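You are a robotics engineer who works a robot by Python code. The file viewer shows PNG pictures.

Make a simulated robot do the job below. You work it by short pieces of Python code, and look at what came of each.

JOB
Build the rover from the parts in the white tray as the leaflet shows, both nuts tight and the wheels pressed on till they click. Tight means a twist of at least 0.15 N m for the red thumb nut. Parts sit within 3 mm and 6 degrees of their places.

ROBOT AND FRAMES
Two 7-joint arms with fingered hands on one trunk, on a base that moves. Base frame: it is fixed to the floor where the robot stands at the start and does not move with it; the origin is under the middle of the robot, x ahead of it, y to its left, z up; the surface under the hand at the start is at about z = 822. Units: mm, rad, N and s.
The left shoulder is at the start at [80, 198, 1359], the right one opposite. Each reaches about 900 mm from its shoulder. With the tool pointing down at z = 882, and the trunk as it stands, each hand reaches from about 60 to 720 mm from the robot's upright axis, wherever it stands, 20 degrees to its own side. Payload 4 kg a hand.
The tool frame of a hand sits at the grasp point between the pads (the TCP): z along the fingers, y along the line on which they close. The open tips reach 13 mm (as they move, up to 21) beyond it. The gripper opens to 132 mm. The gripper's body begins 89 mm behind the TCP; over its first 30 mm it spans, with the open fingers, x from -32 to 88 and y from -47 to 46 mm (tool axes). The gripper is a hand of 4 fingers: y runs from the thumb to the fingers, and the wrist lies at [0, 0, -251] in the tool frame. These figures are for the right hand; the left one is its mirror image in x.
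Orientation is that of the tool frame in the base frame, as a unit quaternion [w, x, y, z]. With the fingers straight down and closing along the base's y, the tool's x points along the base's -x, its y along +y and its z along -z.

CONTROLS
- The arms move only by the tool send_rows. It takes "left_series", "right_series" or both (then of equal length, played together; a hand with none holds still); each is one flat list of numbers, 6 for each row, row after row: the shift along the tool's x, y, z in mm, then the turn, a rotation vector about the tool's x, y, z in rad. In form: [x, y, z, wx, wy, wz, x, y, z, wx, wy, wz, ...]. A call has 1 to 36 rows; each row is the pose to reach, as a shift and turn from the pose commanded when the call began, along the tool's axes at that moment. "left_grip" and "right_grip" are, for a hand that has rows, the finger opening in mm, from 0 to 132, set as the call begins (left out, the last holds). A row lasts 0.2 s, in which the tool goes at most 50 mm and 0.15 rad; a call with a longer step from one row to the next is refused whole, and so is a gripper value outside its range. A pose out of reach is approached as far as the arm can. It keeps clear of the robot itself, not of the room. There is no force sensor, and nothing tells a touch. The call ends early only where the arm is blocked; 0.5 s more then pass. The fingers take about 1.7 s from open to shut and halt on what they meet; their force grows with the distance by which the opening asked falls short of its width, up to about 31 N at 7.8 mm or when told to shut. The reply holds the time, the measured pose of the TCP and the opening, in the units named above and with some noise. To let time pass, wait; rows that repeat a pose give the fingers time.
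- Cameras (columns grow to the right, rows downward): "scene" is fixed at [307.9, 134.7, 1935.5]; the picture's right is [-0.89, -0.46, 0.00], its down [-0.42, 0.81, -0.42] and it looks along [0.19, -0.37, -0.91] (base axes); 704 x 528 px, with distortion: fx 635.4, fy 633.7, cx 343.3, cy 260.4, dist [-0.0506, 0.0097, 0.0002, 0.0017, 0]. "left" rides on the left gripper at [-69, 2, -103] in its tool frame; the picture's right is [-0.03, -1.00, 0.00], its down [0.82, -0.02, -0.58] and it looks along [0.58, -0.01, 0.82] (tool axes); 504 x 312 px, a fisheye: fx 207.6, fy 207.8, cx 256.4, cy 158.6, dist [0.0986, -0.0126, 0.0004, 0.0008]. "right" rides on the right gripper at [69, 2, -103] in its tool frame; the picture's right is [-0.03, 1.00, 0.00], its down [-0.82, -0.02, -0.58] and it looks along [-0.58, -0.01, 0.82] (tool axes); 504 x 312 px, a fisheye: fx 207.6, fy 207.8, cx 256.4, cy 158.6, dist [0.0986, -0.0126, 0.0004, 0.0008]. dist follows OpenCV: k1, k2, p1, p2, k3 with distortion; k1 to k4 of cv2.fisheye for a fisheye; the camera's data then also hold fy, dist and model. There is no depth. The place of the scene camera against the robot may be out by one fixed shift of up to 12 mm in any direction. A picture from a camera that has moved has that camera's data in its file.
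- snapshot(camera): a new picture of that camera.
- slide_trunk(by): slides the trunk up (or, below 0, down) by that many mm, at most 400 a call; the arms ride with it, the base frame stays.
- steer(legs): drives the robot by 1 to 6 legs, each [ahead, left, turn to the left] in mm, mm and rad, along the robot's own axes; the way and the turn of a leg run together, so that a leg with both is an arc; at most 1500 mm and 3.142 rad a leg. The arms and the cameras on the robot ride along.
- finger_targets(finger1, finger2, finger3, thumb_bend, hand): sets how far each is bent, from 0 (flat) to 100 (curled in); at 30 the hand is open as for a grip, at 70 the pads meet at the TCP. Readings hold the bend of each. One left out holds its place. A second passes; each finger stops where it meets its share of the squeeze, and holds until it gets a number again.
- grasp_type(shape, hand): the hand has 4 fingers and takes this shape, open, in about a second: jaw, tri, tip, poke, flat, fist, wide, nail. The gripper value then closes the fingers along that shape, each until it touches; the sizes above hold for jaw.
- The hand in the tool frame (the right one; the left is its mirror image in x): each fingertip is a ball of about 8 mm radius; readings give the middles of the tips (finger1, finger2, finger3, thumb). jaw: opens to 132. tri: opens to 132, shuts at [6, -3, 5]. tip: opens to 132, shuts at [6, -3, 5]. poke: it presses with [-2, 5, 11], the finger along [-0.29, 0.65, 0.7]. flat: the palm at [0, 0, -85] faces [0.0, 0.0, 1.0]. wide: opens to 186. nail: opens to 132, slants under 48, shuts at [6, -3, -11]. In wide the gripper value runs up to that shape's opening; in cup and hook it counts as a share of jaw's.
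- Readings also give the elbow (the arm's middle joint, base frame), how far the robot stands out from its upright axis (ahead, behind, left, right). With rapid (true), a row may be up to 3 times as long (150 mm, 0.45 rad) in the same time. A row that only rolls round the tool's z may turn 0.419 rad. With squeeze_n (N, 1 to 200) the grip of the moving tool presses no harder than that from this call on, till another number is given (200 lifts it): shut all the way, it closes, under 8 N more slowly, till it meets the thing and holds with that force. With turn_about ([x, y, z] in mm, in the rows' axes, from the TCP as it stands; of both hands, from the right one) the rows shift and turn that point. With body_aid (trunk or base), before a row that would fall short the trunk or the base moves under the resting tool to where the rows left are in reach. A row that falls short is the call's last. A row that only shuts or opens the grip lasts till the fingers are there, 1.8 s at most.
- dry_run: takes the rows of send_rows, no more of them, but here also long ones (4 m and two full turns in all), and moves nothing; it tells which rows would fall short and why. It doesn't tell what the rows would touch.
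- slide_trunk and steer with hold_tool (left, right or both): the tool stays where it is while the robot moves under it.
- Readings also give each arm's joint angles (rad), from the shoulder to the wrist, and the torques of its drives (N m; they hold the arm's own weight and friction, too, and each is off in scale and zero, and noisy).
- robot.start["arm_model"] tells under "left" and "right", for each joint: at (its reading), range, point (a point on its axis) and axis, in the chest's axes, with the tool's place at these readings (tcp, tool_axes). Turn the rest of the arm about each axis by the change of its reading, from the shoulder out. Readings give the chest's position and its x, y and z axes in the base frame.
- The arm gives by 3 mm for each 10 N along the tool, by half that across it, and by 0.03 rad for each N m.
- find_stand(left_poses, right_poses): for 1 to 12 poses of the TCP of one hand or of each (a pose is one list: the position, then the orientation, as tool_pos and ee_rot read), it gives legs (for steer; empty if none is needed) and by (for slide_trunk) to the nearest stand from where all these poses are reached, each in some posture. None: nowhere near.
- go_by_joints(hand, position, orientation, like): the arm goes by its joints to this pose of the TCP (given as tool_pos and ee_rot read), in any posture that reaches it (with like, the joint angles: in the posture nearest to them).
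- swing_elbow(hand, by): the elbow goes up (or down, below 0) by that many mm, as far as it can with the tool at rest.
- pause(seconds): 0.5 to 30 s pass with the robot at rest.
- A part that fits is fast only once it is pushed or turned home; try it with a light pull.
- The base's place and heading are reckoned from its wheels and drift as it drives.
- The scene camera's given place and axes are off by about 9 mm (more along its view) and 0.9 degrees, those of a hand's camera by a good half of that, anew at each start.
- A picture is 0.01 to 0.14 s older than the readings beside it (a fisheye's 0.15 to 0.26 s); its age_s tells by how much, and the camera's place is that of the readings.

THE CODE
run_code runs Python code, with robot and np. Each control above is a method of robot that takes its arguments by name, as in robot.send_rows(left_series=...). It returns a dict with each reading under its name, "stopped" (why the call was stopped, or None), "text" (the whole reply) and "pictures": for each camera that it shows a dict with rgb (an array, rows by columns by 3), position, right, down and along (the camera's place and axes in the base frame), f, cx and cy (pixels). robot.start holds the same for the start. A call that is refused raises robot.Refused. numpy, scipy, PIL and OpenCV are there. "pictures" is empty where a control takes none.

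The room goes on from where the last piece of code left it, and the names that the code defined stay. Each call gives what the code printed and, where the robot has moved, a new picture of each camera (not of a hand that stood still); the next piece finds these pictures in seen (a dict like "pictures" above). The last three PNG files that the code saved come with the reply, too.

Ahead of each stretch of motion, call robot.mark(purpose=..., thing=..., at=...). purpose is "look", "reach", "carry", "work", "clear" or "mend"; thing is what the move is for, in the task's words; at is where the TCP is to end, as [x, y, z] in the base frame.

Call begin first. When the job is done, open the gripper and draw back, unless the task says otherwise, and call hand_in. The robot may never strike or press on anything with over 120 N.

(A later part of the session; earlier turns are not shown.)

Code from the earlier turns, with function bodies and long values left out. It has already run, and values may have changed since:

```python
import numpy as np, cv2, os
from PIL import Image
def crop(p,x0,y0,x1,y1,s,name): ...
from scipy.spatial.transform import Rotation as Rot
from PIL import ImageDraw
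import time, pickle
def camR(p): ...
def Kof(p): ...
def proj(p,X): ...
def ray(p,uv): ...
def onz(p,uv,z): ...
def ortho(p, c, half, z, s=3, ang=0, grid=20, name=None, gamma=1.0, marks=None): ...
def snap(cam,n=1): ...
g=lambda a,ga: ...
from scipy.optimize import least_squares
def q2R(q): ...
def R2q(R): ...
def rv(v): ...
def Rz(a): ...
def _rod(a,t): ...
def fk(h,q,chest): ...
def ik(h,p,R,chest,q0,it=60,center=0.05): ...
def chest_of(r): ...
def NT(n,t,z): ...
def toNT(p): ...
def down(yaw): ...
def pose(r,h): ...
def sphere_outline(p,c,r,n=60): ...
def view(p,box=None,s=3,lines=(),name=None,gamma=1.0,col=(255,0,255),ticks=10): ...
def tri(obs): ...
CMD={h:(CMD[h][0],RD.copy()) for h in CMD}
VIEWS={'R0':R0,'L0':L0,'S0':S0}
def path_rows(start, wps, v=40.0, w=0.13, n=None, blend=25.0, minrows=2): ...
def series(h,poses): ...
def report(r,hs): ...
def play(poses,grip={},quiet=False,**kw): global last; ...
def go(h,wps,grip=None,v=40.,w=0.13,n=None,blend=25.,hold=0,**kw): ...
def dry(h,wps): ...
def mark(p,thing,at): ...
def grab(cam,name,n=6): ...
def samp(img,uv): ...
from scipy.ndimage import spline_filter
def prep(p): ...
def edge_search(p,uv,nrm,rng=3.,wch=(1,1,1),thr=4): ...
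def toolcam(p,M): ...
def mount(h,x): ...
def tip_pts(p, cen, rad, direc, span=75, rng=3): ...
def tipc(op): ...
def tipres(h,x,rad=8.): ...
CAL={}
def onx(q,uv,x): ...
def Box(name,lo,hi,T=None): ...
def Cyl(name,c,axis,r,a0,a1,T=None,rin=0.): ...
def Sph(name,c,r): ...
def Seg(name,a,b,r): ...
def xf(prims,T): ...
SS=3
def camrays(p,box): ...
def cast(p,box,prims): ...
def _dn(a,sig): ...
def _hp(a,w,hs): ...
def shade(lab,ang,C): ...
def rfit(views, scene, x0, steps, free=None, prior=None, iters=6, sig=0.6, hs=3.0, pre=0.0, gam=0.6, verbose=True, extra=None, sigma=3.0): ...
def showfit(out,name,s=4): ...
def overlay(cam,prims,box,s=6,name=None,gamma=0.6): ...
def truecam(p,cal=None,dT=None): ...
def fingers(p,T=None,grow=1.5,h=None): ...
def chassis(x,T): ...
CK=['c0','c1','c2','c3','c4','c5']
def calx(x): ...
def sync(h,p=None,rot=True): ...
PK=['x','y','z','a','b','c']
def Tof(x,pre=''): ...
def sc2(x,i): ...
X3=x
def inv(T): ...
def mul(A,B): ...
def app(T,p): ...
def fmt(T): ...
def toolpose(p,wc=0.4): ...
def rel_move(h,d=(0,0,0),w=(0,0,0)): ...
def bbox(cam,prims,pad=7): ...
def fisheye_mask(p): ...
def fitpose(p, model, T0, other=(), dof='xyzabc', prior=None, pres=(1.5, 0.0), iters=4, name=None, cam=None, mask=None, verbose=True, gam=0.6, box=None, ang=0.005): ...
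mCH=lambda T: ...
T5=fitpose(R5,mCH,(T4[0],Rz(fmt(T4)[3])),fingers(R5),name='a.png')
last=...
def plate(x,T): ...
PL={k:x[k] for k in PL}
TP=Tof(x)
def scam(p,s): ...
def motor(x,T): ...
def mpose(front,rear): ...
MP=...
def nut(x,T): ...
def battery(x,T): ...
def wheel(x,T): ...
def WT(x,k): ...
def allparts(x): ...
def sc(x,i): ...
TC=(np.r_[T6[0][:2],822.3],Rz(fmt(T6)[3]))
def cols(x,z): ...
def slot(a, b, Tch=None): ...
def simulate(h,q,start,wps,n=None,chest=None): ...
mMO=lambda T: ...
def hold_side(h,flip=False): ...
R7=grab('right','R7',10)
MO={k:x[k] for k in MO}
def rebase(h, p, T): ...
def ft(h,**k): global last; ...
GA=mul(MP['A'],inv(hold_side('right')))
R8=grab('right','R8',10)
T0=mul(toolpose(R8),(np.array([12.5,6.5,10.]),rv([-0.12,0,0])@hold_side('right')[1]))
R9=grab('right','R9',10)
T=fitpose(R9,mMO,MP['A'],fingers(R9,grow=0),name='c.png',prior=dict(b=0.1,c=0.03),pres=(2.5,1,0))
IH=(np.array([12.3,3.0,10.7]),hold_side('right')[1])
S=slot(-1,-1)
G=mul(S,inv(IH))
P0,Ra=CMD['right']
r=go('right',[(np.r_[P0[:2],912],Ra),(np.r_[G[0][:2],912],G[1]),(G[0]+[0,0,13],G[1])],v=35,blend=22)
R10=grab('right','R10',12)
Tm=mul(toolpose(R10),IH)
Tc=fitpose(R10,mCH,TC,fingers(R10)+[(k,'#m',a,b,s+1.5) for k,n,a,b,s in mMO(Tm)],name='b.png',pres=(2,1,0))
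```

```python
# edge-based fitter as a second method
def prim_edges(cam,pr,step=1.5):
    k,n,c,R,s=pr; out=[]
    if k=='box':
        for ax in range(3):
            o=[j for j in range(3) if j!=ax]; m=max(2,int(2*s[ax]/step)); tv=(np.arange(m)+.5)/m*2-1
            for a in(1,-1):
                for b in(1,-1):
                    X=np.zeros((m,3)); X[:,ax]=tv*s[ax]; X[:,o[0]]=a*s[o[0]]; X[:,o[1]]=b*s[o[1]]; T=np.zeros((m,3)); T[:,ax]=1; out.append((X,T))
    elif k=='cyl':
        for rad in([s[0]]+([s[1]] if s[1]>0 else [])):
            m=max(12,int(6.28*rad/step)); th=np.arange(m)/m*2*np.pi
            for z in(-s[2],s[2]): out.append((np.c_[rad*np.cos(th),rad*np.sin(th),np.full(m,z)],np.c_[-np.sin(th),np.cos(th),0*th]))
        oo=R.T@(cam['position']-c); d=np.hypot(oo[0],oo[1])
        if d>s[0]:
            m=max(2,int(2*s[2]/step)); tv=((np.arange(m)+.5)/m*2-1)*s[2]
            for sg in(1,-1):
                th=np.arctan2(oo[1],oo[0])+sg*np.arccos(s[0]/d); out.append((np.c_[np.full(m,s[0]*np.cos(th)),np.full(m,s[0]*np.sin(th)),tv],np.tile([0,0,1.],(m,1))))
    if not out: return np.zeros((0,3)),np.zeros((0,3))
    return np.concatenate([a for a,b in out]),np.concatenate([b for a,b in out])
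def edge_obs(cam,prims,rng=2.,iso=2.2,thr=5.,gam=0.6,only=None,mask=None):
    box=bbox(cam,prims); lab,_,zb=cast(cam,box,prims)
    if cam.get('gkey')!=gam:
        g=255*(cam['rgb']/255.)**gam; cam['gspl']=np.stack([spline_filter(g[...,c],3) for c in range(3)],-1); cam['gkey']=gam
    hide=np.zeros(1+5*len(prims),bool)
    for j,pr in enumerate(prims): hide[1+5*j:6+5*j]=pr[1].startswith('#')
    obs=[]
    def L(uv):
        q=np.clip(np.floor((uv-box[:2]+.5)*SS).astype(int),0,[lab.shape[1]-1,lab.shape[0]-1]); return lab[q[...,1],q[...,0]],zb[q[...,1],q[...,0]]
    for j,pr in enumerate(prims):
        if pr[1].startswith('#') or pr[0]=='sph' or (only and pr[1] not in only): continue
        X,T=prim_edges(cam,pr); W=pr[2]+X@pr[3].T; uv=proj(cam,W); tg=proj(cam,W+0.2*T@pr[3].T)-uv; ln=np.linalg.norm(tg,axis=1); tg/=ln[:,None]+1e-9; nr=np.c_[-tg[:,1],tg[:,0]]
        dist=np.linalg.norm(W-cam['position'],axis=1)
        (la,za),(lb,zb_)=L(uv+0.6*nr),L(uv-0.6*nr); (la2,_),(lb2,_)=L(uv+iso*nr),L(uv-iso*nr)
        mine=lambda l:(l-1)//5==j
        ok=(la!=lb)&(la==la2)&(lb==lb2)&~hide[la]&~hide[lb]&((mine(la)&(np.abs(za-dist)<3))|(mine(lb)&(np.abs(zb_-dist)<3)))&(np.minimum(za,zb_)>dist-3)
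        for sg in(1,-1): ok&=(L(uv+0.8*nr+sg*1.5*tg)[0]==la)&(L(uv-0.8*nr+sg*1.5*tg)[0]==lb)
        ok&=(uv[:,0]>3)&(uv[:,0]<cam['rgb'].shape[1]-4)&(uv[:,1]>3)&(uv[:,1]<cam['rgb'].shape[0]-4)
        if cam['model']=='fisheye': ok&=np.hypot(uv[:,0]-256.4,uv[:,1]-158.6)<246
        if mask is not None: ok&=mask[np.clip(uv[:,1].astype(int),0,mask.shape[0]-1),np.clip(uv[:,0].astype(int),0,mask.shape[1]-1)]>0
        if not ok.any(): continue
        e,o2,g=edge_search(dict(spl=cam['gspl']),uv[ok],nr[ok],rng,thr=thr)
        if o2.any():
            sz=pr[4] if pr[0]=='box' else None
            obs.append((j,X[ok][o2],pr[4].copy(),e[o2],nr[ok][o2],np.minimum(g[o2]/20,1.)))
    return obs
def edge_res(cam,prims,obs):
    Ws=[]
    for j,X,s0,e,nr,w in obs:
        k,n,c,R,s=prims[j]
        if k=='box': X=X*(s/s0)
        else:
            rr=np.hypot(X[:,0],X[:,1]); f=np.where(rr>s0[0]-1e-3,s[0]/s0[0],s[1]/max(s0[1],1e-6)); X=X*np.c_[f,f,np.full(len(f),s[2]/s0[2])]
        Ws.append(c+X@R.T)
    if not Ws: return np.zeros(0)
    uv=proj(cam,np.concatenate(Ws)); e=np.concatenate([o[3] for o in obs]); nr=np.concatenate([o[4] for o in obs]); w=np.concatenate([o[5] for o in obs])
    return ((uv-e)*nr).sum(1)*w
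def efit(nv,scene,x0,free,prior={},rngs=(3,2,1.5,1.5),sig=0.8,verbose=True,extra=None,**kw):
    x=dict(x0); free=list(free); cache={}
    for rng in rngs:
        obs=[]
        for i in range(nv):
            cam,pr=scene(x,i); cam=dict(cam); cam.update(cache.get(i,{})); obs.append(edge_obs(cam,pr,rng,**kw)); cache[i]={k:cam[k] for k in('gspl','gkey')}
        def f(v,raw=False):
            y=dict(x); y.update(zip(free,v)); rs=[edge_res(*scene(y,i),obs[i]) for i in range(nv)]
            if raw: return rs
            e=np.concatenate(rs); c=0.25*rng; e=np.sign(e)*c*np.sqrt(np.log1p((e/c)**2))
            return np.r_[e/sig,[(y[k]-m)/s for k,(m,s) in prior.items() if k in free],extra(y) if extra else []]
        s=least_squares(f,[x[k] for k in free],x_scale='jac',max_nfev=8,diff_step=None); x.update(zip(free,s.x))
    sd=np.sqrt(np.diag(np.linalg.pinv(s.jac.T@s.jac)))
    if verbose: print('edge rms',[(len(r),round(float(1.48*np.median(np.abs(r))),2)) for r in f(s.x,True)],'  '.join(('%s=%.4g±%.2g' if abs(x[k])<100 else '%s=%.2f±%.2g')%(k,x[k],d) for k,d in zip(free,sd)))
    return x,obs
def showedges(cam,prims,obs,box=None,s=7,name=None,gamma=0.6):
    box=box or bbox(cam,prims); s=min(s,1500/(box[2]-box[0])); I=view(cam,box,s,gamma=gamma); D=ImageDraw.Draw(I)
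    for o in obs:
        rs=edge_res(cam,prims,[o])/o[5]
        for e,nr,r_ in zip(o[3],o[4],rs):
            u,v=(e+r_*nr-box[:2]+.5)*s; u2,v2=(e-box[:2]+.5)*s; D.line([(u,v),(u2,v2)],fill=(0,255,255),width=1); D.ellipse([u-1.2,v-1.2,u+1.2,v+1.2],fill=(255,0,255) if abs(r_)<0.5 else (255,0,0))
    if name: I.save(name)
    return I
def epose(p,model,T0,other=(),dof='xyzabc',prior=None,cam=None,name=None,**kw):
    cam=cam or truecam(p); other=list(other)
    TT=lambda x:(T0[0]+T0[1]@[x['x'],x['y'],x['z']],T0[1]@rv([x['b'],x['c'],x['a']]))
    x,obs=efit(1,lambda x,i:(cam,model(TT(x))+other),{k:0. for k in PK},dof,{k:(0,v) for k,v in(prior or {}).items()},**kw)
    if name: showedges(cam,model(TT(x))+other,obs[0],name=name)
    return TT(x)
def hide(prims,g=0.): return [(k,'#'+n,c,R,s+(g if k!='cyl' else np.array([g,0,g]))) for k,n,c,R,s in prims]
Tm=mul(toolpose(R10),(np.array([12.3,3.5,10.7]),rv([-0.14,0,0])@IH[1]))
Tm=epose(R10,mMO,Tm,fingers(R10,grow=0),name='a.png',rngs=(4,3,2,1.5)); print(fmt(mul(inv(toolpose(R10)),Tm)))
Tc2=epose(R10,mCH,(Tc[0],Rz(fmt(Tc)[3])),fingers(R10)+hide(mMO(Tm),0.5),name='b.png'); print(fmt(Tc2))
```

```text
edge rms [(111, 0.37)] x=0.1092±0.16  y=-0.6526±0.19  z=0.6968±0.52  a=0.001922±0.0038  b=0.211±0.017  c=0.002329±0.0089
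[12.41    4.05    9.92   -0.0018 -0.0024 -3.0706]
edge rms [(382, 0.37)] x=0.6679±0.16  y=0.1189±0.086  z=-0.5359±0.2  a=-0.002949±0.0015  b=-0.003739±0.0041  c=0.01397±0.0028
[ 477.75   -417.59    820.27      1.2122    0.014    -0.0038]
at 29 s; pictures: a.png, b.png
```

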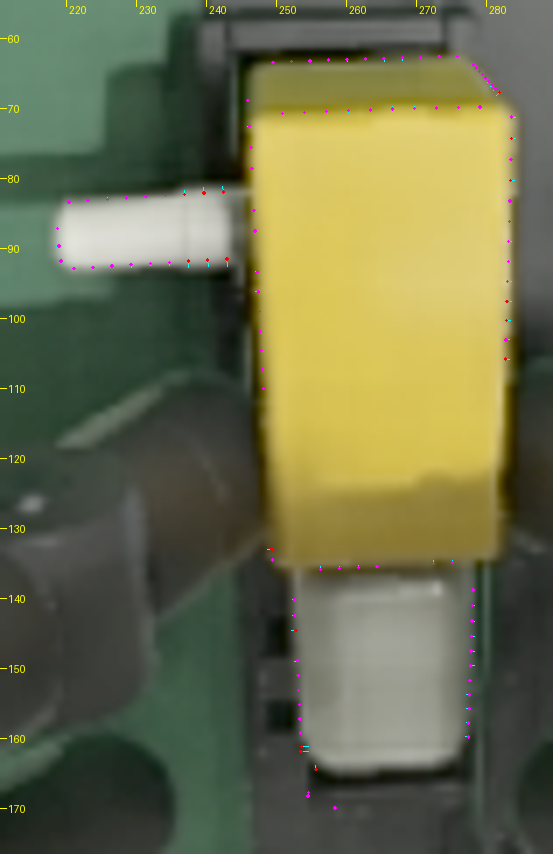

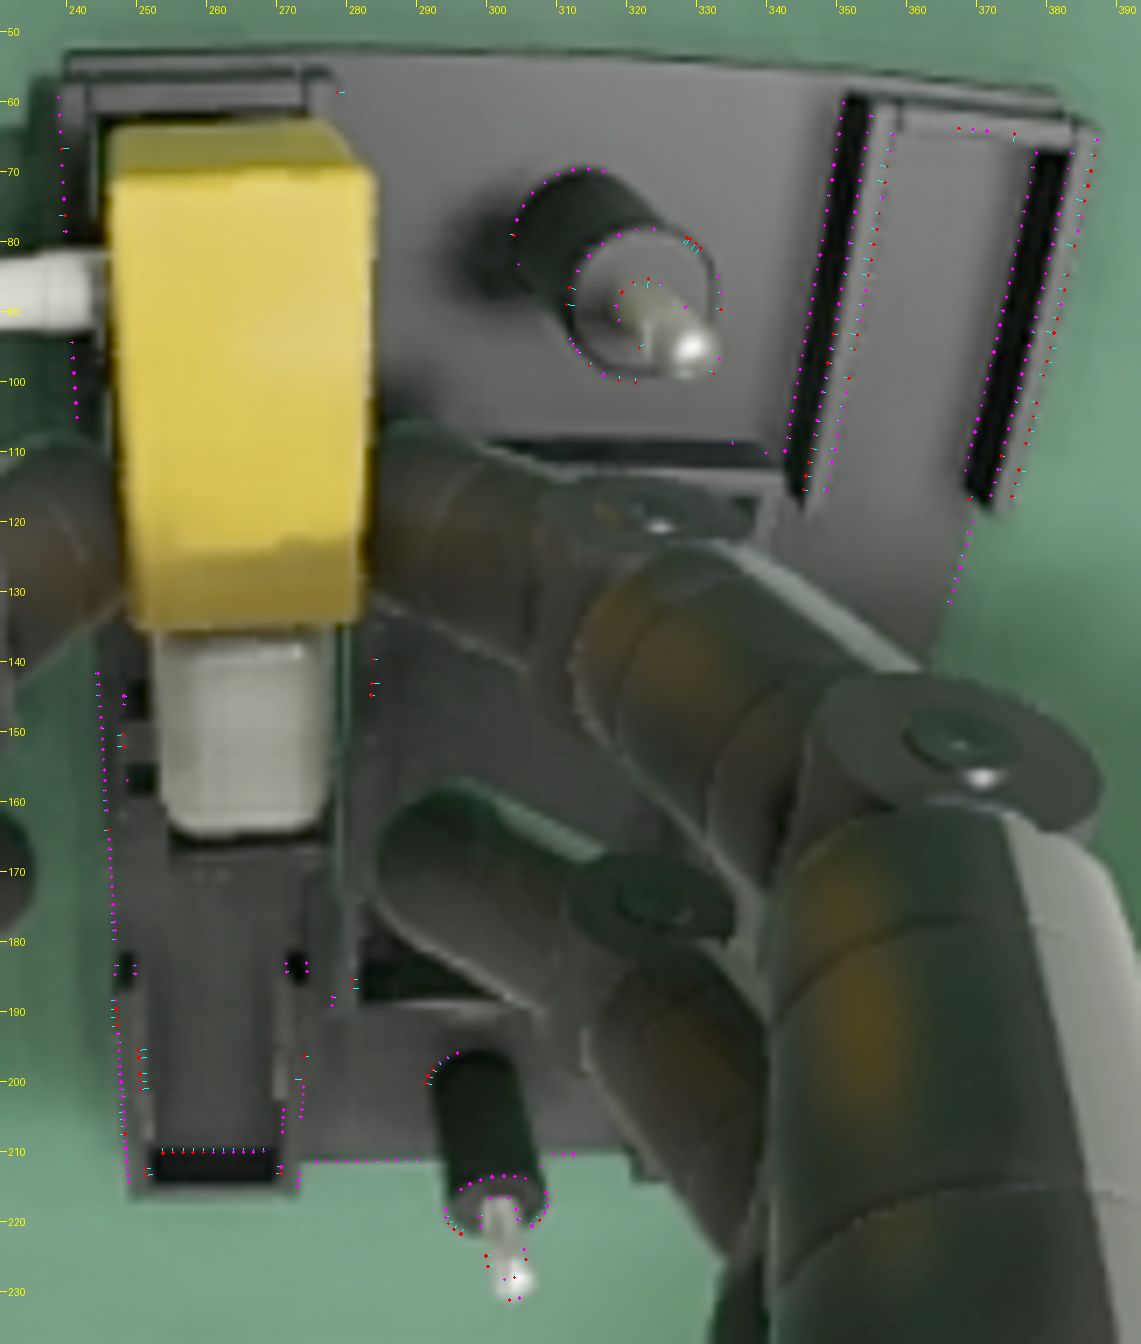

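```python
C2=dict(L=77.3,W=50.,T=3.8,wh=10.3,wt=2.5,ue=73.7,us=33.2,vc=37.55,hw=9.85,bl=35.5,bw=19.7,bh=11.7,bt=2.4,s0=2.2,s1=8.3,sw=9.4,sh=10.8,pu=59.5,pr=6.85,ph=26.6,sr=2.48,st=39.5)
def chassis(x,T):
    L,W,Tk,wh,wt,ue,vc,hw=[x[k] for k in('L','W','T','wh','wt','ue','vc','hw')]; o=[Box('base',(-L,-W,0),(L,W,Tk))]
    for a in(1,-1):
        for b in(1,-1):
            o+=[Box('ow',(a*x['us'],b*(vc+hw),Tk),(a*(ue+wt),b*(vc+hw+wt),wh)),Box('iw',(a*x['us'],b*(vc-hw),Tk),(a*(ue+wt),b*(vc-hw-wt),wh)),Box('ew',(a*ue,b*(vc-hw),Tk),(a*(ue+wt),b*(vc+hw),wh))]
            o+=[Box('stop',(a*x['s0'],b*(vc-x['sw']),Tk),(a*x['s1'],b*(vc+x['sw']),x['sh']))]
        o+=[Box('bs',(-x['bl']-x['bt'],a*x['bw'],Tk),(x['bl']+x['bt'],a*(x['bw']+x['bt']),x['bh'])),Box('be',(a*x['bl'],-x['bw'],Tk),(a*(x['bl']+x['bt']),x['bw'],x['bh']))]
        o+=[Cyl('post',(a*x['pu'],0,0),2,x['pr'],Tk,x['ph']),Cyl('stud',(a*x['pu'],0,0),2,x['sr'],x['ph'],x['st'])]
    return xf(o,T)
import inspect
CH=dict(C2)
# per-view relative poses with the shared sizes (render fit)
names=['R1','R2','R3','R5','R10']
init={'R1':Tof(X3,'v0'),'R2':Tof(X3,'v2'),'R3':(np.array([414.,-566,821]),Rz(1.392)),'R5':T5,'R10':Tc2}
occ={n:fingers(VIEWS[n]) for n in names}; occ['R10']+=hide(mMO(Tm),0.5); cams={n:truecam(VIEWS[n]) for n in names}
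x=dict(C2); steps={k:0.3 for k in C2}; prior={k:(C2[k],1.) for k in C2}; prior.update(T=(4,0.3),W=(50,0.02)); vs=[]
for i,n in enumerate(names):
    T=epose(VIEWS[n],mCH,init[n],occ[n],verbose=False); e=fmt(T)
    for k,v in zip(('x','y','z','a','c','b'),e): x['v%d'%i+k]=v; steps['v%d'%i+k]=0.3 if k in'xyz' else 0.004
    vs.append(dict(box=bbox(cams[n],mCH(T)),rgb=VIEWS[n]['rgb'],skip=(lambda i:lambda nm:nm[0]=='v' and nm[1].isdigit() and nm[1]!=str(i))(i)))
sc=lambda x,i:(cams[names[i]],chassis(x,Tof(x,'v%d'%i))+occ[names[i]])
t0=time.time()
xe,obs=efit(len(names),sc,x,list(steps),prior,rngs=(2,1.5,1.5)); print(time.time()-t0)
xr,out=rfit(vs,sc,x,steps,prior=prior,iters=4); print(time.time()-t0); showfit(out[1:2]+out[4:],'a.png')
```

```text
edge rms [(592, 0.34), (791, 0.23), (749, 0.23), (446, 0.22), (393, 0.27)] L=76.53±0.13  W=50±0.02  T=3.915±0.25  wh=10.93±0.27  wt=2.655±0.06  ue=72.94±0.14  us=32.99±0.49  vc=37.38±0.055  hw=9.694±0.036  bl=35.37±0.088  bw=19.46±0.074  bh=12.12±0.28  bt=2.442±0.068  s0=1.988±0.12  s1=8.328±0.078  sw=9.257±0.11  sh=11.01±0.31  pu=59.19±0.11  pr=6.613±0.058  ph=26.43±0.29  sr=2.473±0.064  st=39.37±0.33  v0x=411.58±0.12  v0y=-566.29±0.16  v0z=823.71±0.42  v0a=1.392±0.0016  v0c=-0.004184±0.0036  v0b=0.007424±0.0047  v1x=413.85±0.062  v1y=-565.68±0.11  v1z=820.85±0.31  v1a=1.393±0.00089  v1c=-0.002209±0.0019  v1b=0.004771±0.0028  v2x=413.80±0.06  v2y=-565.71±0.11  v2z=821.64±0.31  v2a=1.393±0.0009  v2c=-0.00424±0.002  v2b=0.005865±0.0027  v3x=480.31±0.084  v3y=-413.89±0.28  v3z=826.18±0.56  v3a=1.222±0.0016  v3c=-0.008523±0.0044  v3b=0.007445±0.0052  v4x=477.66±0.077  v4y=-418.20±0.19  v4z=820.80±0.35  v4a=1.214±0.0015  v4c=0.01271±0.0028  v4b=-0.001955±0.004
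9.170056343078613
rms [5.2, 6.0, 6.0, 5.8, 8.0] laststep 0.39 L=77.03±0.027  W=50±0.017  T=3.836±0.085  wh=10.91±0.085  wt=2.38±0.019  ue=73.01±0.027  us=33.04±0.04  vc=37.56±0.013  hw=9.891±0.01  bl=35.44±0.025  bw=19.62±0.024  bh=12.05±0.089  bt=2.389±0.028  s0=2.149±0.024  s1=8.291±0.022  sw=9.395±0.03  sh=11.11±0.092  pu=59.47±0.025  pr=6.764±0.022  ph=26.68±0.095  sr=2.436±0.019  st=39.84±0.1  v0x=412.00±0.024  v0y=-566.87±0.033  v0z=822.33±0.099  v0a=1.391±0.00036  v0c=0.0009431±0.00081  v0b=0.007887±0.00086  v1x=414.09±0.017  v1y=-566.10±0.025  v1z=820.01±0.09  v1a=1.392±0.00023  v1c=0.002743±0.0005  v1b=0.00494±0.00061  v2x=414.02±0.017  v2y=-566.13±0.024  v2z=820.76±0.09  v2a=1.392±0.00023  v2c=0.001025±0.0005  v2b=0.007818±0.00066  v3x=480.36±0.02  v3y=-414.61±0.041  v3z=824.57±0.11  v3a=1.219±0.00035  v3c=-0.003638±0.00079  v3b=0.01092±0.00091  v4x=477.73±0.017  v4y=-417.77±0.031  v4z=820.27±0.088  v4a=1.216±0.00027  v4c=0.01573±0.00055  v4b=-0.008475±0.00078
86.07633471488953
at 29 s; pictures: a.png
```

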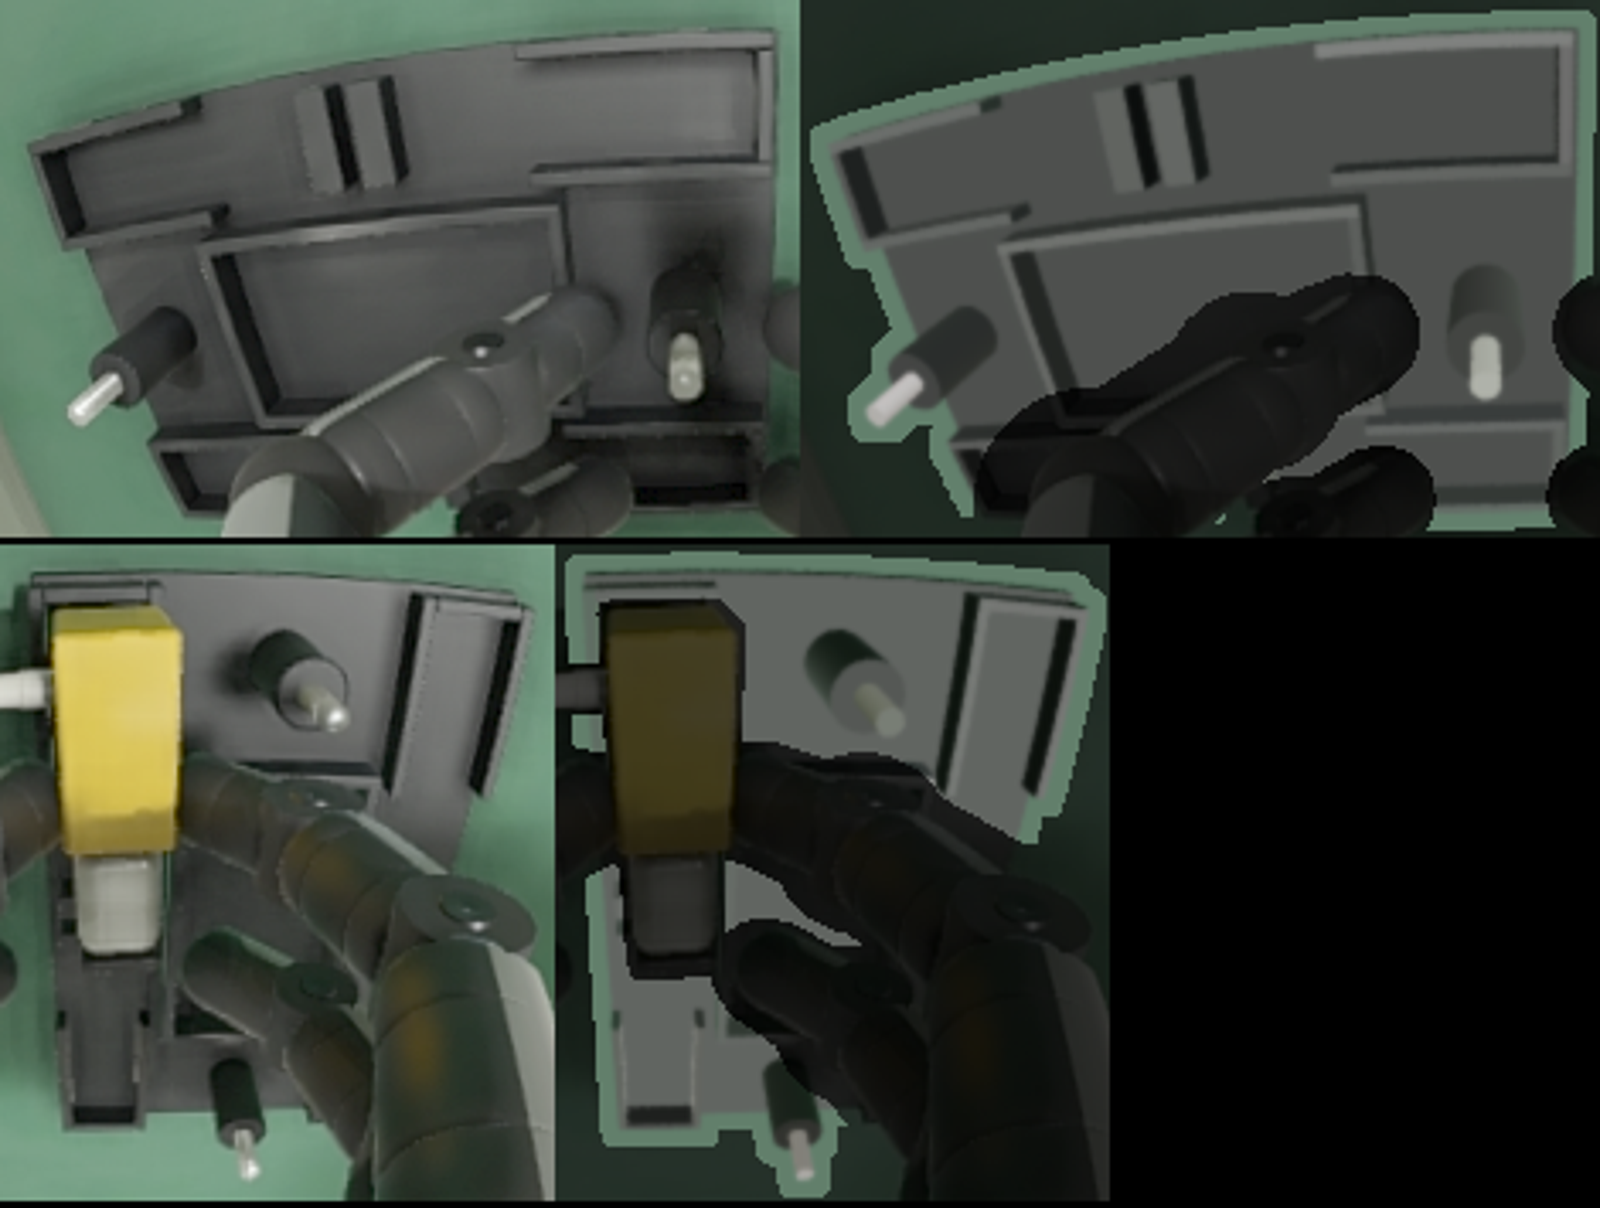

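```python
CH={k:(0.35*xe[k]+0.65*xr[k]) for k in C2}; CH.update(T=4.,L=77.)
def scaled(d,s): return {k:v*s for k,v in d.items()}
nm=['R0','R1','R2','R5','R6','R7','R9','R10']
x=dict(s=1.,f=1.,ps=1.,gx=0.,gy=0.,ga=0.,zm=822.,zp=824.,Ax=413.,Ay=-566.5,Aa=1.392,Bx=478.,By=-416.,Ba=1.217,Px=TP[0][0],Py=TP[0][1],Pa=fmt(TP)[3],**dict(zip(CK,CAL['right'])))
prior=dict(s=(1,0.03),f=(1,1e-4),ps=(1,0.01),gx=(0,4),gy=(0,4),ga=(0,0.005),zm=(822,3),zp=(824,3),c0=(0,4),c1=(0,4),c2=(0,5),c3=(0,.01),c4=(0,.01),c5=(0,.01))
for i,n in enumerate(nm):
    for j in range(6): x['d%d_%d'%(i,j)]=0.; prior['d%d_%d'%(i,j)]=(0,0.55 if j<3 else 0.0015)
def drift(x): 
    R=Rz(x['ga']); c=np.array([500,-300,0.]); return (c-R@c+[x['gx'],x['gy'],0],R)
def sc(x,i):
    n=nm[i]; p=VIEWS[n]; dT=np.array([x['d%d_%d'%(i,j)] for j in range(6)]); cam=truecam(p,calx(x),dT); cam['f']=p['f']*x['f']; cam['fy']=p['fy']*x['f']
    P,R=toolpose(p); pr=fingers(p,(P+dT[:3],rv(dT[3:])@R))
    Dr=drift(x) if i<4 else (np.zeros(3),np.eye(3))
    if i<3: pr+=chassis(scaled(CH,x['s']),(np.array([x['Ax'],x['Ay'],x['zm']]),Rz(x['Aa'])))
    if n in('R5','R6','R10'): pr+=chassis(scaled(CH,x['s']),mul(Dr,(np.array([x['Bx'],x['By'],x['zm']]),Rz(x['Ba']))))
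    if n in('R1','R5','R6','R7','R9'): pr+=plate(scaled(PL,x['s']*x['ps']),mul(Dr,(np.array([x['Px'],x['Py'],x['zp']]),Rz(x['Pa']))))
    if n=='R10': pr+=hide(mMO(Tm),0.5)
    return cam,pr
x['gx']=2.5; x['gy']=1
def tipx(y): return tipres('right',calx(y),8.2)/0.5/np.sqrt(25)
t0=time.time()
y,obs=efit(len(nm),sc,x,list(x),prior,rngs=(4,2.5,1.5),sig=1.5,extra=tipx,verbose=False); print(time.time()-t0)
print({k:round(float(v),4) for k,v in y.items() if k[0]!='d'})
print(np.array([[y['d%d_%d'%(i,j)] for j in range(6)] for i in range(len(nm))]).round(4)); print('tips',tipres('right',calx(y),8.2).reshape(6,-1).mean(1).round(2))
print([round(float(1.48*np.median(np.abs(edge_res(*sc(y,i),obs[i])))),2) for i in range(len(nm))])
prior['f']=(1,0.02); y2,obs=efit(len(nm),sc,y,list(x),prior,rngs=(2,1.5),sig=1.5,extra=tipx,verbose=False)
print({k:round(float(v),4) for k,v in y2.items() if k[0]!='d'})
print(np.array([[y2['d%d_%d'%(i,j)] for j in range(6)] for i in range(len(nm))]).round(4))
print([round(float(1.48*np.median(np.abs(edge_res(*sc(y2,i),obs[i])))),2) for i in range(len(nm))])
```

```text
85.37819766998291
{'s': 1.0124, 'f': 1.0, 'ps': 0.9908, 'gx': 2.7708, 'gy': 0.5734, 'ga': 0.0023, 'zm': 820.7867, 'zp': 825.1492, 'Ax': 413.5936, 'Ay': -567.7913, 'Aa': 1.3924, 'Bx': 477.7493, 'By': -417.782, 'Ba': 1.2178, 'Px': 574.8691, 'Py': -148.9758, 'Pa': 1.2205, 'c0': 2.9916, 'c1': -0.9597, 'c2': -3.3819, 'c3': 0.0072, 'c4': -0.0085, 'c5': 0.0021}
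[[-0.2521  0.3672 -0.2778  0.0008  0.0005 -0.    ]
 [ 0.7099  0.3422 -0.0834  0.0008 -0.0005  0.0001]
 [-0.2544 -0.586   1.0162 -0.0008  0.0005 -0.0003]
 [-0.2556 -0.1344 -1.2797 -0.0009  0.0002 -0.    ]
 [-0.1843  0.0184  0.0074 -0.      0.0001  0.0001]
 [-0.0828  0.2255  0.2727  0.0002  0.0003 -0.0001]
 [ 0.4481  0.0742 -0.1419  0.0003 -0.0005 -0.0001]
 [-0.1285 -0.3074  0.4888  0.0004  0.      0.0005]]
tips [ 0.37  0.28  0.3   0.03 -0.21 -0.18]
[0.74, 0.25, 0.33, 0.28, 0.23, 0.2, 0.37, 0.4]
{'s': 1.009, 'f': 1.0047, 'ps': 0.9959, 'gx': 2.9193, 'gy': 0.377, 'ga': 0.0022, 'zm': 820.6958, 'zp': 824.0697, 'Ax': 413.7137, 'Ay': -567.5142, 'Aa': 1.3934, 'Bx': 478.043, 'By': -417.5458, 'Ba': 1.216, 'Px': 575.3455, 'Py': -148.703, 'Pa': 1.2192, 'c0': 3.0946, 'c1': -1.1931, 'c2': -3.735, 'c3': 0.0061, 'c4': -0.0074, 'c5': 0.0017}
[[-0.295   0.2495 -0.2238  0.0005  0.0006 -0.0001]
 [ 0.6606  0.4254 -0.0358  0.0011 -0.0006  0.0003]
 [-0.1726 -0.4288  0.8651 -0.0008  0.0004 -0.0003]
 [-0.2481 -0.2532 -1.1487 -0.0009  0.0002 -0.0001]
 [-0.2893  0.0527  0.0876  0.0002  0.0001  0.0001]
 [ 0.146   0.2528  0.1006  0.0002 -0.     -0.0002]
 [ 0.2568  0.0076 -0.1248  0.0001 -0.0002 -0.0001]
 [-0.0582 -0.3061  0.5214  0.0004 -0.      0.0004]]
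[0.37, 0.33, 0.36, 0.27, 0.25, 0.13, 0.29, 0.4]
at 29 s; pictures: none, as the robot has not moved
```

```python
CAL['right']=(calx(y)+calx(y2))/2; CH=scaled(CH,1.009); CH['T']=4.; ZM=821.; ZT=824.5
TC=(np.array([477.9,-417.6,ZM]),Rz(1.217)); TP=(np.array([575.1,-148.8,ZT]),Rz(1.220)); PL=scaled(PL,1.003)
def motor(x,T):
    u=x['gl']-x['su']
    return xf([Box('gear',(0,-x['gw'],-x['gh']),(x['gl'],x['gw'],x['gh'])),Box('can',(-x['cl'],-x['cw'],-x['chh']),(0,x['cw'],x['chh'])),Box('cap',(-x['cl']-x['el'],-x['ew'],-x['eh']),(-x['cl'],x['ew'],x['eh'])),Cyl('shaft',(u,0,0),1,x['srr'],x['gw']+x['s1'],x['gw']+x['sl']),Cyl('collar',(u,0,0),1,x['sr1'],x['gw'],x['gw']+x['s1'])],T)
MO.update(s1=6.,sr1=3.1)
nm=['R7','R9','R10']; cams={n:truecam(VIEWS[n]) for n in nm}; occ={n:fingers(VIEWS[n],grow=0) for n in nm}
x=dict(MO); prior={k:(MO[k],0.7) for k in MO}; prior.update(gh=(11.1,0.3),gl=(37,0.3))
for i,T in enumerate((MP['A'],mul(toolpose(R9),IH),Tm)):
    T=epose(VIEWS[nm[i]],mMO,T,occ[nm[i]],verbose=False,dof='xyza' if i<2 else 'xyzabc',rngs=(4,3,2))
    for k,v in zip(('x','y','z','a','c','b'),fmt(T)): x['v%d'%i+k]=v
prior.update(v0z=(ZT+11.1,0.7),v0b=(0,0.004),v0c=(0,0.004),v1z=(ZT+11.1,0.7),v1c=(0,0.004))
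def Tof(x,pre=''): return (np.array([x[pre+'x'],x[pre+'y'],x[pre+'z']]),Rz(x[pre+'a'])@rv([0,x.get(pre+'c',0),0])@rv([x.get(pre+'b',0),0,0]))
sc=lambda x,i:(cams[nm[i]],motor(x,Tof(x,'v%d'%i))+occ[nm[i]])
y,obs=efit(3,sc,x,list(x),prior,rngs=(2,1.5,1.5),iso=1.8)
ims=[showedges(*sc(y,i),obs[i],s=8) for i in range(3)]
W_=sum(i.width for i in ims); I=Image.new('RGB',(W_,max(i.height for i in ims))); o=0
for i in ims: I.paste(i,(o,0)); o+=i.width
I.save('a.png')
```

```text
edge rms [(130, 0.25), (135, 0.26), (120, 0.29)] gl=37±0.2  gw=9.417±0.07  gh=11.04±0.25  cl=22.04±0.35  cw=7.766±0.096  chh=9.384±0.46  el=4.593±0.25  ew=7.298±0.24  eh=9.563±0.46  su=10.93±0.13  sl=15.5±0.23  srr=2.757±0.11  s1=5.991±0.32  sr1=3.168±0.16  v0x=650.25±0.1  v0y=-236.43±0.28  v0z=835.47±0.57  v0a=-1.603±0.0046  v0c=0.0003239±0.0039  v0b=0.0002996±0.004  v1x=646.44±0.19  v1y=-236.78±0.27  v1z=835.92±0.46  v1a=-1.596±0.004  v1c=0.001117±0.0037  v1b=-0.03678±0.019  v2x=498.14±0.19  v2y=-464.26±0.29  v2z=851.80±0.56  v2a=-1.921±0.0045  v2c=0.0138±0.0087  v2b=0.07336±0.017
at 29 s; pictures: a.png
```

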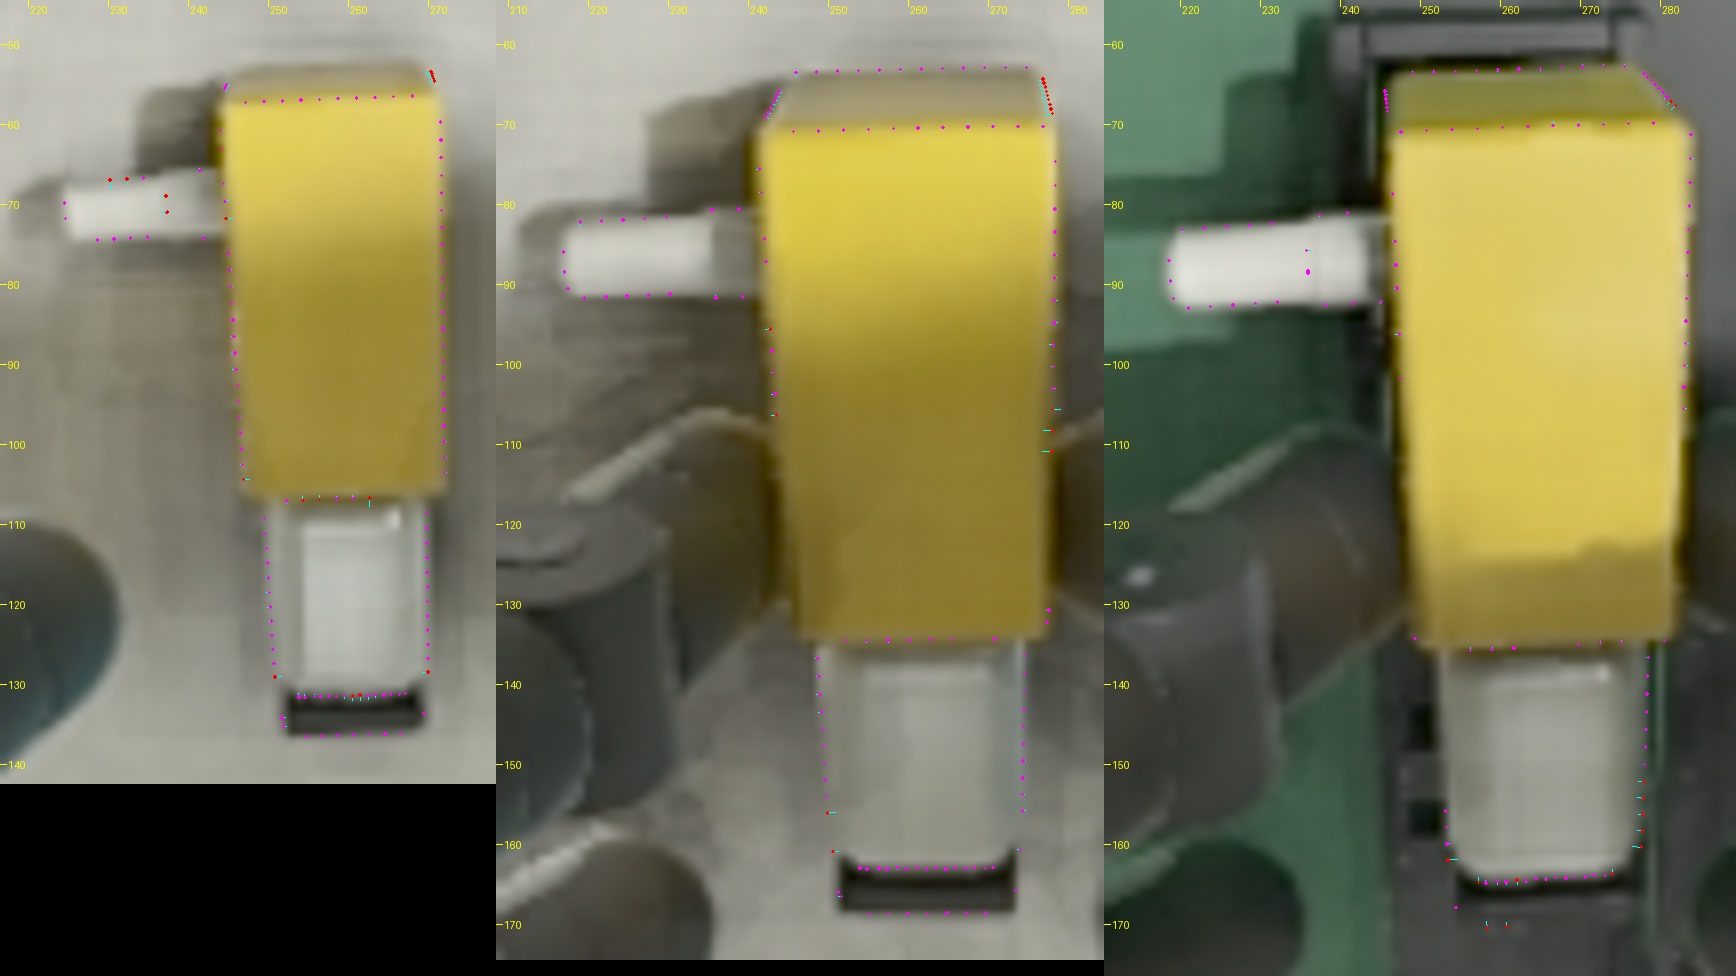

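```python
MO={k:y[k] for k in MO}; MO.update(gh=11.,gl=37.,cl=22.2,el=4.6,su=11.)
def slot(a,b,Tch=None):
    R=np.stack([[a,0,0],[0,b,0],[0,0,a*b]],1).astype(float)
    return mul(Tch or TC,(np.array([a*((CH['ue']+CH['s1'])/2-5.1),b*CH['vc'],CH['T']+11]),R))
def level(T): return (T[0],Rz(np.arctan2(T[1][1,0],T[1][0,0])))
PLACED=[]
def others(Tch): return sum([hide(m(mul(Tch,T)),0.7) for m,T in PLACED],[])
def measure_place(p,model,Tm0,Tslot_fn,show=True,mprior=None,rngs=(4,3,2,1.5),both=True):
    cam=truecam(p); f0=fingers(p,grow=0.5); f1=fingers(p)
    Tm=epose(p,model,Tm0,f0,rngs=rngs,iso=1.8,prior=mprior,verbose=False)
    occ=f1+hide(model(Tm),0.7)+others(TC)
    Ta=epose(p,mCH,TC,occ,prior=dict(b=0.003,c=0.003),rngs=(4,3,2,1.5),verbose=False)
    Tb=fitpose(p,mCH,level(Ta),occ,prior=dict(b=0.001,c=0.001),pres=(0.,),verbose=False) if both else Ta
    for nm,T in(('edge',Ta),('render',Tb)):
        d=mul(inv(mul(T,Tslot_fn)),Tm); print(nm,'chassis',fmt(T),'part in slot',fmt(d))
    Tch=((Ta[0]+Tb[0])/2,rv(0.5*Rot.from_matrix(Tb[1]@Ta[1].T).as_rotvec())@Ta[1])
    if show:
        pr=model(Tm)+mCH(Tch)+f0+others(Tch); showedges(cam,pr,edge_obs(cam,pr,1.5,iso=1.6),name='a.png')
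    return Tm,Tch
ID=(np.zeros(3),np.eye(3))
Tm,Tch=measure_place(R10,mMO,Tof(y,'v2'),slot(-1,-1,ID)); IH=mul(inv(toolpose(R10)),Tm); print(fmt(IH))
S=slot(-1,-1,Tch); G=rebase('right',R10,mul((S[0]+[0,0,9.],S[1]),inv(IH)))
print(toNT(G[0]-CMD['right'][0]))
r=go('right',G,n=3,hold=1)
R11=grab('right','R11',12)
Tm,Tch=measure_place(R11,mMO,mul(toolpose(R11),IH),slot(-1,-1,ID)); print(fmt(mul(inv(toolpose(R11)),Tm)))
```

```text
edge chassis [ 477.92   -417.72    820.53      1.2146    0.0016   -0.0005] part in slot [ 0.7    -2.65   16.05    0.0069  0.012   0.0682]
render chassis [ 477.88   -417.51    820.55      1.2167    0.0033   -0.002 ] part in slot [ 1.02   -2.58   15.91    0.0047  0.0137  0.0667]
[13.09    3.54    9.14   -0.0027 -0.0106 -3.0749]
[ 3.32754573  0.85292083 -7.40631273]
right NT [ 631.9 -262.6  854.7] err [ 0.8 -3.3  1.3] rot [-0.001 -0.002  0.003] open 15.1 q [ 0.06 -0.34  1.06  0.98  2.35  2.2  -0.82]
t 29.9 stopped None chest z 1363.9
edge chassis [ 478.07   -419.36    821.07      1.2209    0.0052    0.0047] part in slot [-0.49    0.09    9.13    0.0001  0.0056 -0.004 ]
render chassis [ 478.03   -419.27    821.13      1.2219    0.0059    0.0043] part in slot [-0.36    0.12    9.03   -0.001   0.0063 -0.0043]
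[13.06    3.68    9.15   -0.0053 -0.0148 -3.084 ]
at 30 s; pictures: scene, right, a.png
```

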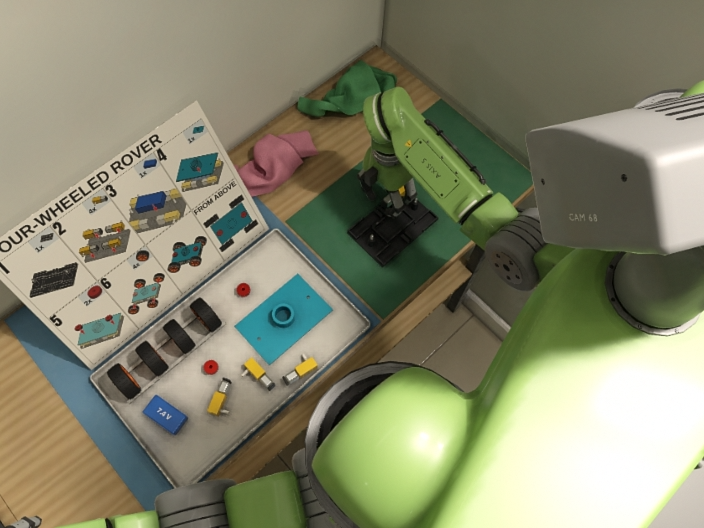

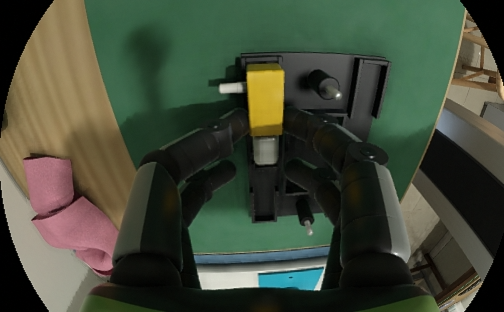

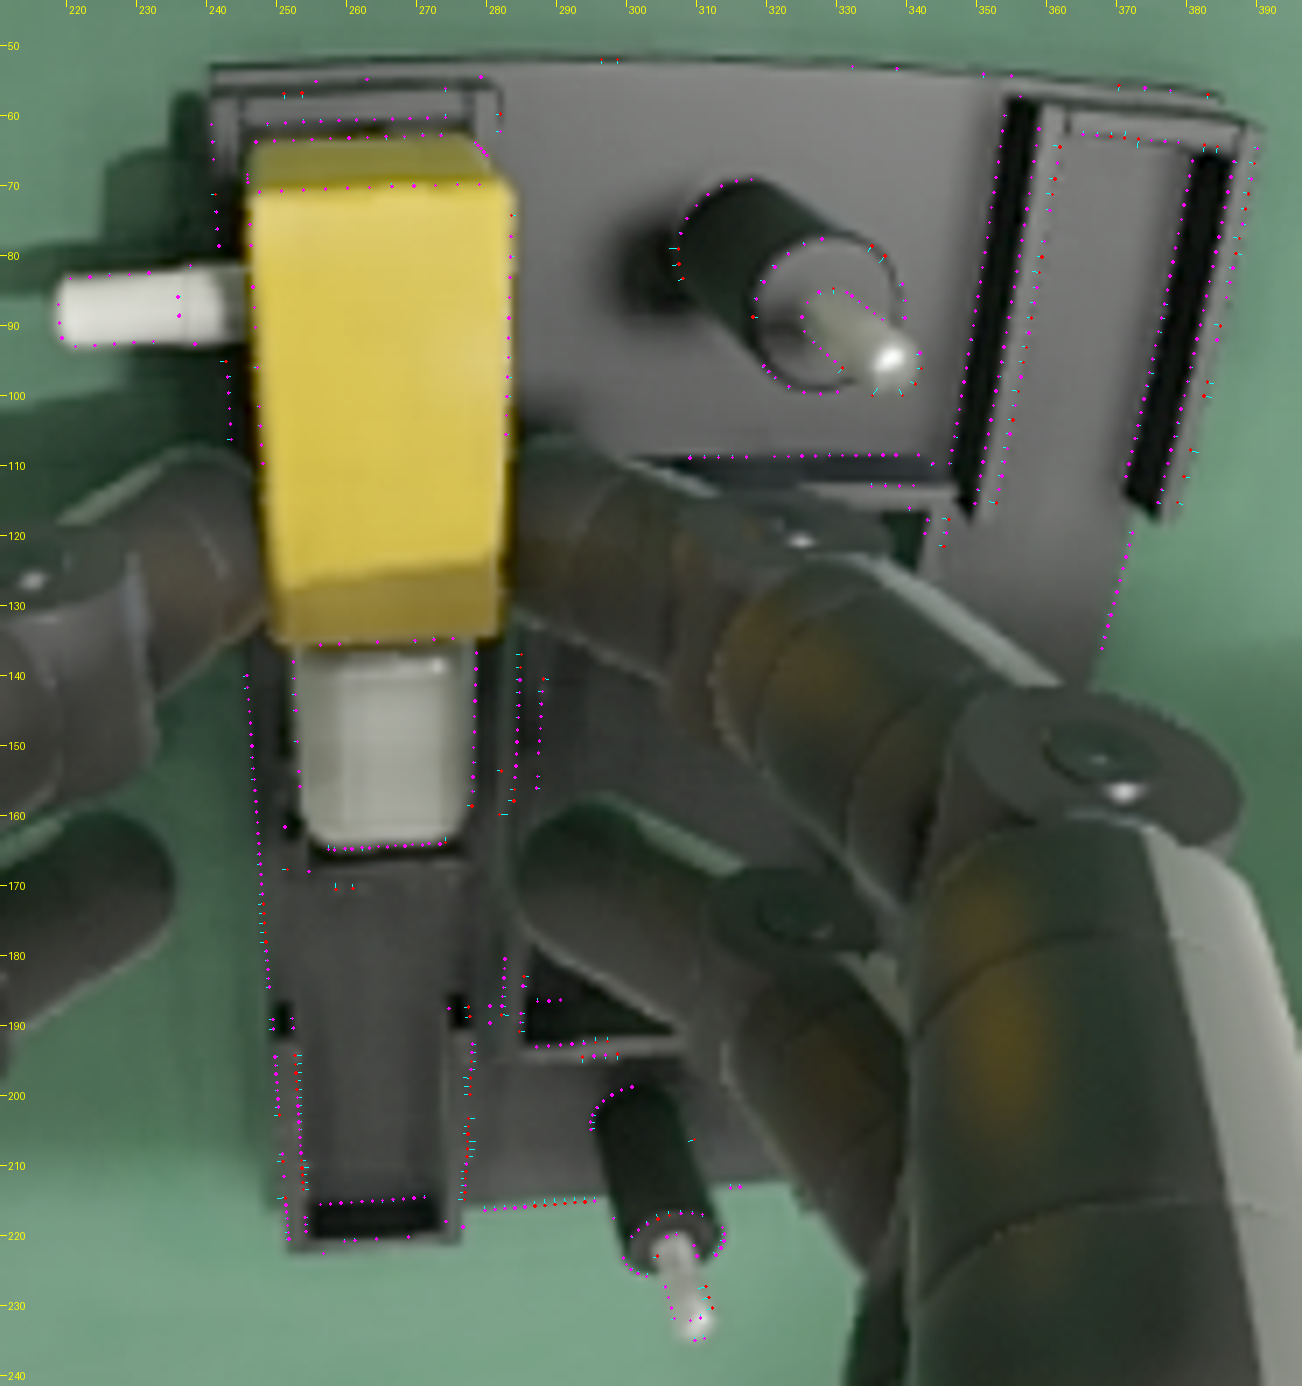

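```python
def to_slot(h,p,Tm,S,dz):
    ih=mul(inv(toolpose(p)),Tm); return rebase(h,p,mul((S[0]+[0,0,dz],S[1]),inv(ih))),ih
S=slot(-1,-1,Tch); G1,IH=to_slot('right',R11,Tm,S,8.); G2,_=to_slot('right',R11,Tm,S,-0.8)
ps=[G1]+[(G1[0]+(G2[0]-G1[0])*f,G2[1]) for f in(0.25,0.55,0.85,1)]
r=play({'right':ps}); print(r['right_fingertips'])
R12=grab('right','R12',12)
Tm,Tch=measure_place(R12,mMO,mul(toolpose(R12),IH),slot(-1,-1,ID)); print(fmt(mul(inv(toolpose(R12)),Tm)))
```

```text
right NT [ 630.3 -260.5  845. ] err [-0.6 -0.7  1.6] rot [-0.001  0.002  0.   ] open 16.5 q [ 0.06 -0.33  1.03  0.97  2.36  2.17 -0.8 ]
t 31.4 stopped None chest z 1363.6
[[17.8, 15.1, 6.0], [-18.7, 22.9, 4.7], [-18.0, -24.6, 4.8], [19.7, -15.1, 5.0]]
edge chassis [ 477.83   -418.28    820.58      1.2152    0.0032    0.0009] part in slot [-0.35    1.1     1.28   -0.0032 -0.0004 -0.1032]
render chassis [ 477.81   -418.26    820.7       1.2173    0.0049   -0.0008] part in slot [-0.23    1.07    1.04   -0.0052  0.0013 -0.1049]
[13.07    2.43    8.38    0.0005 -0.0168  3.1034]
at 31 s; pictures: scene, right, a.png
```

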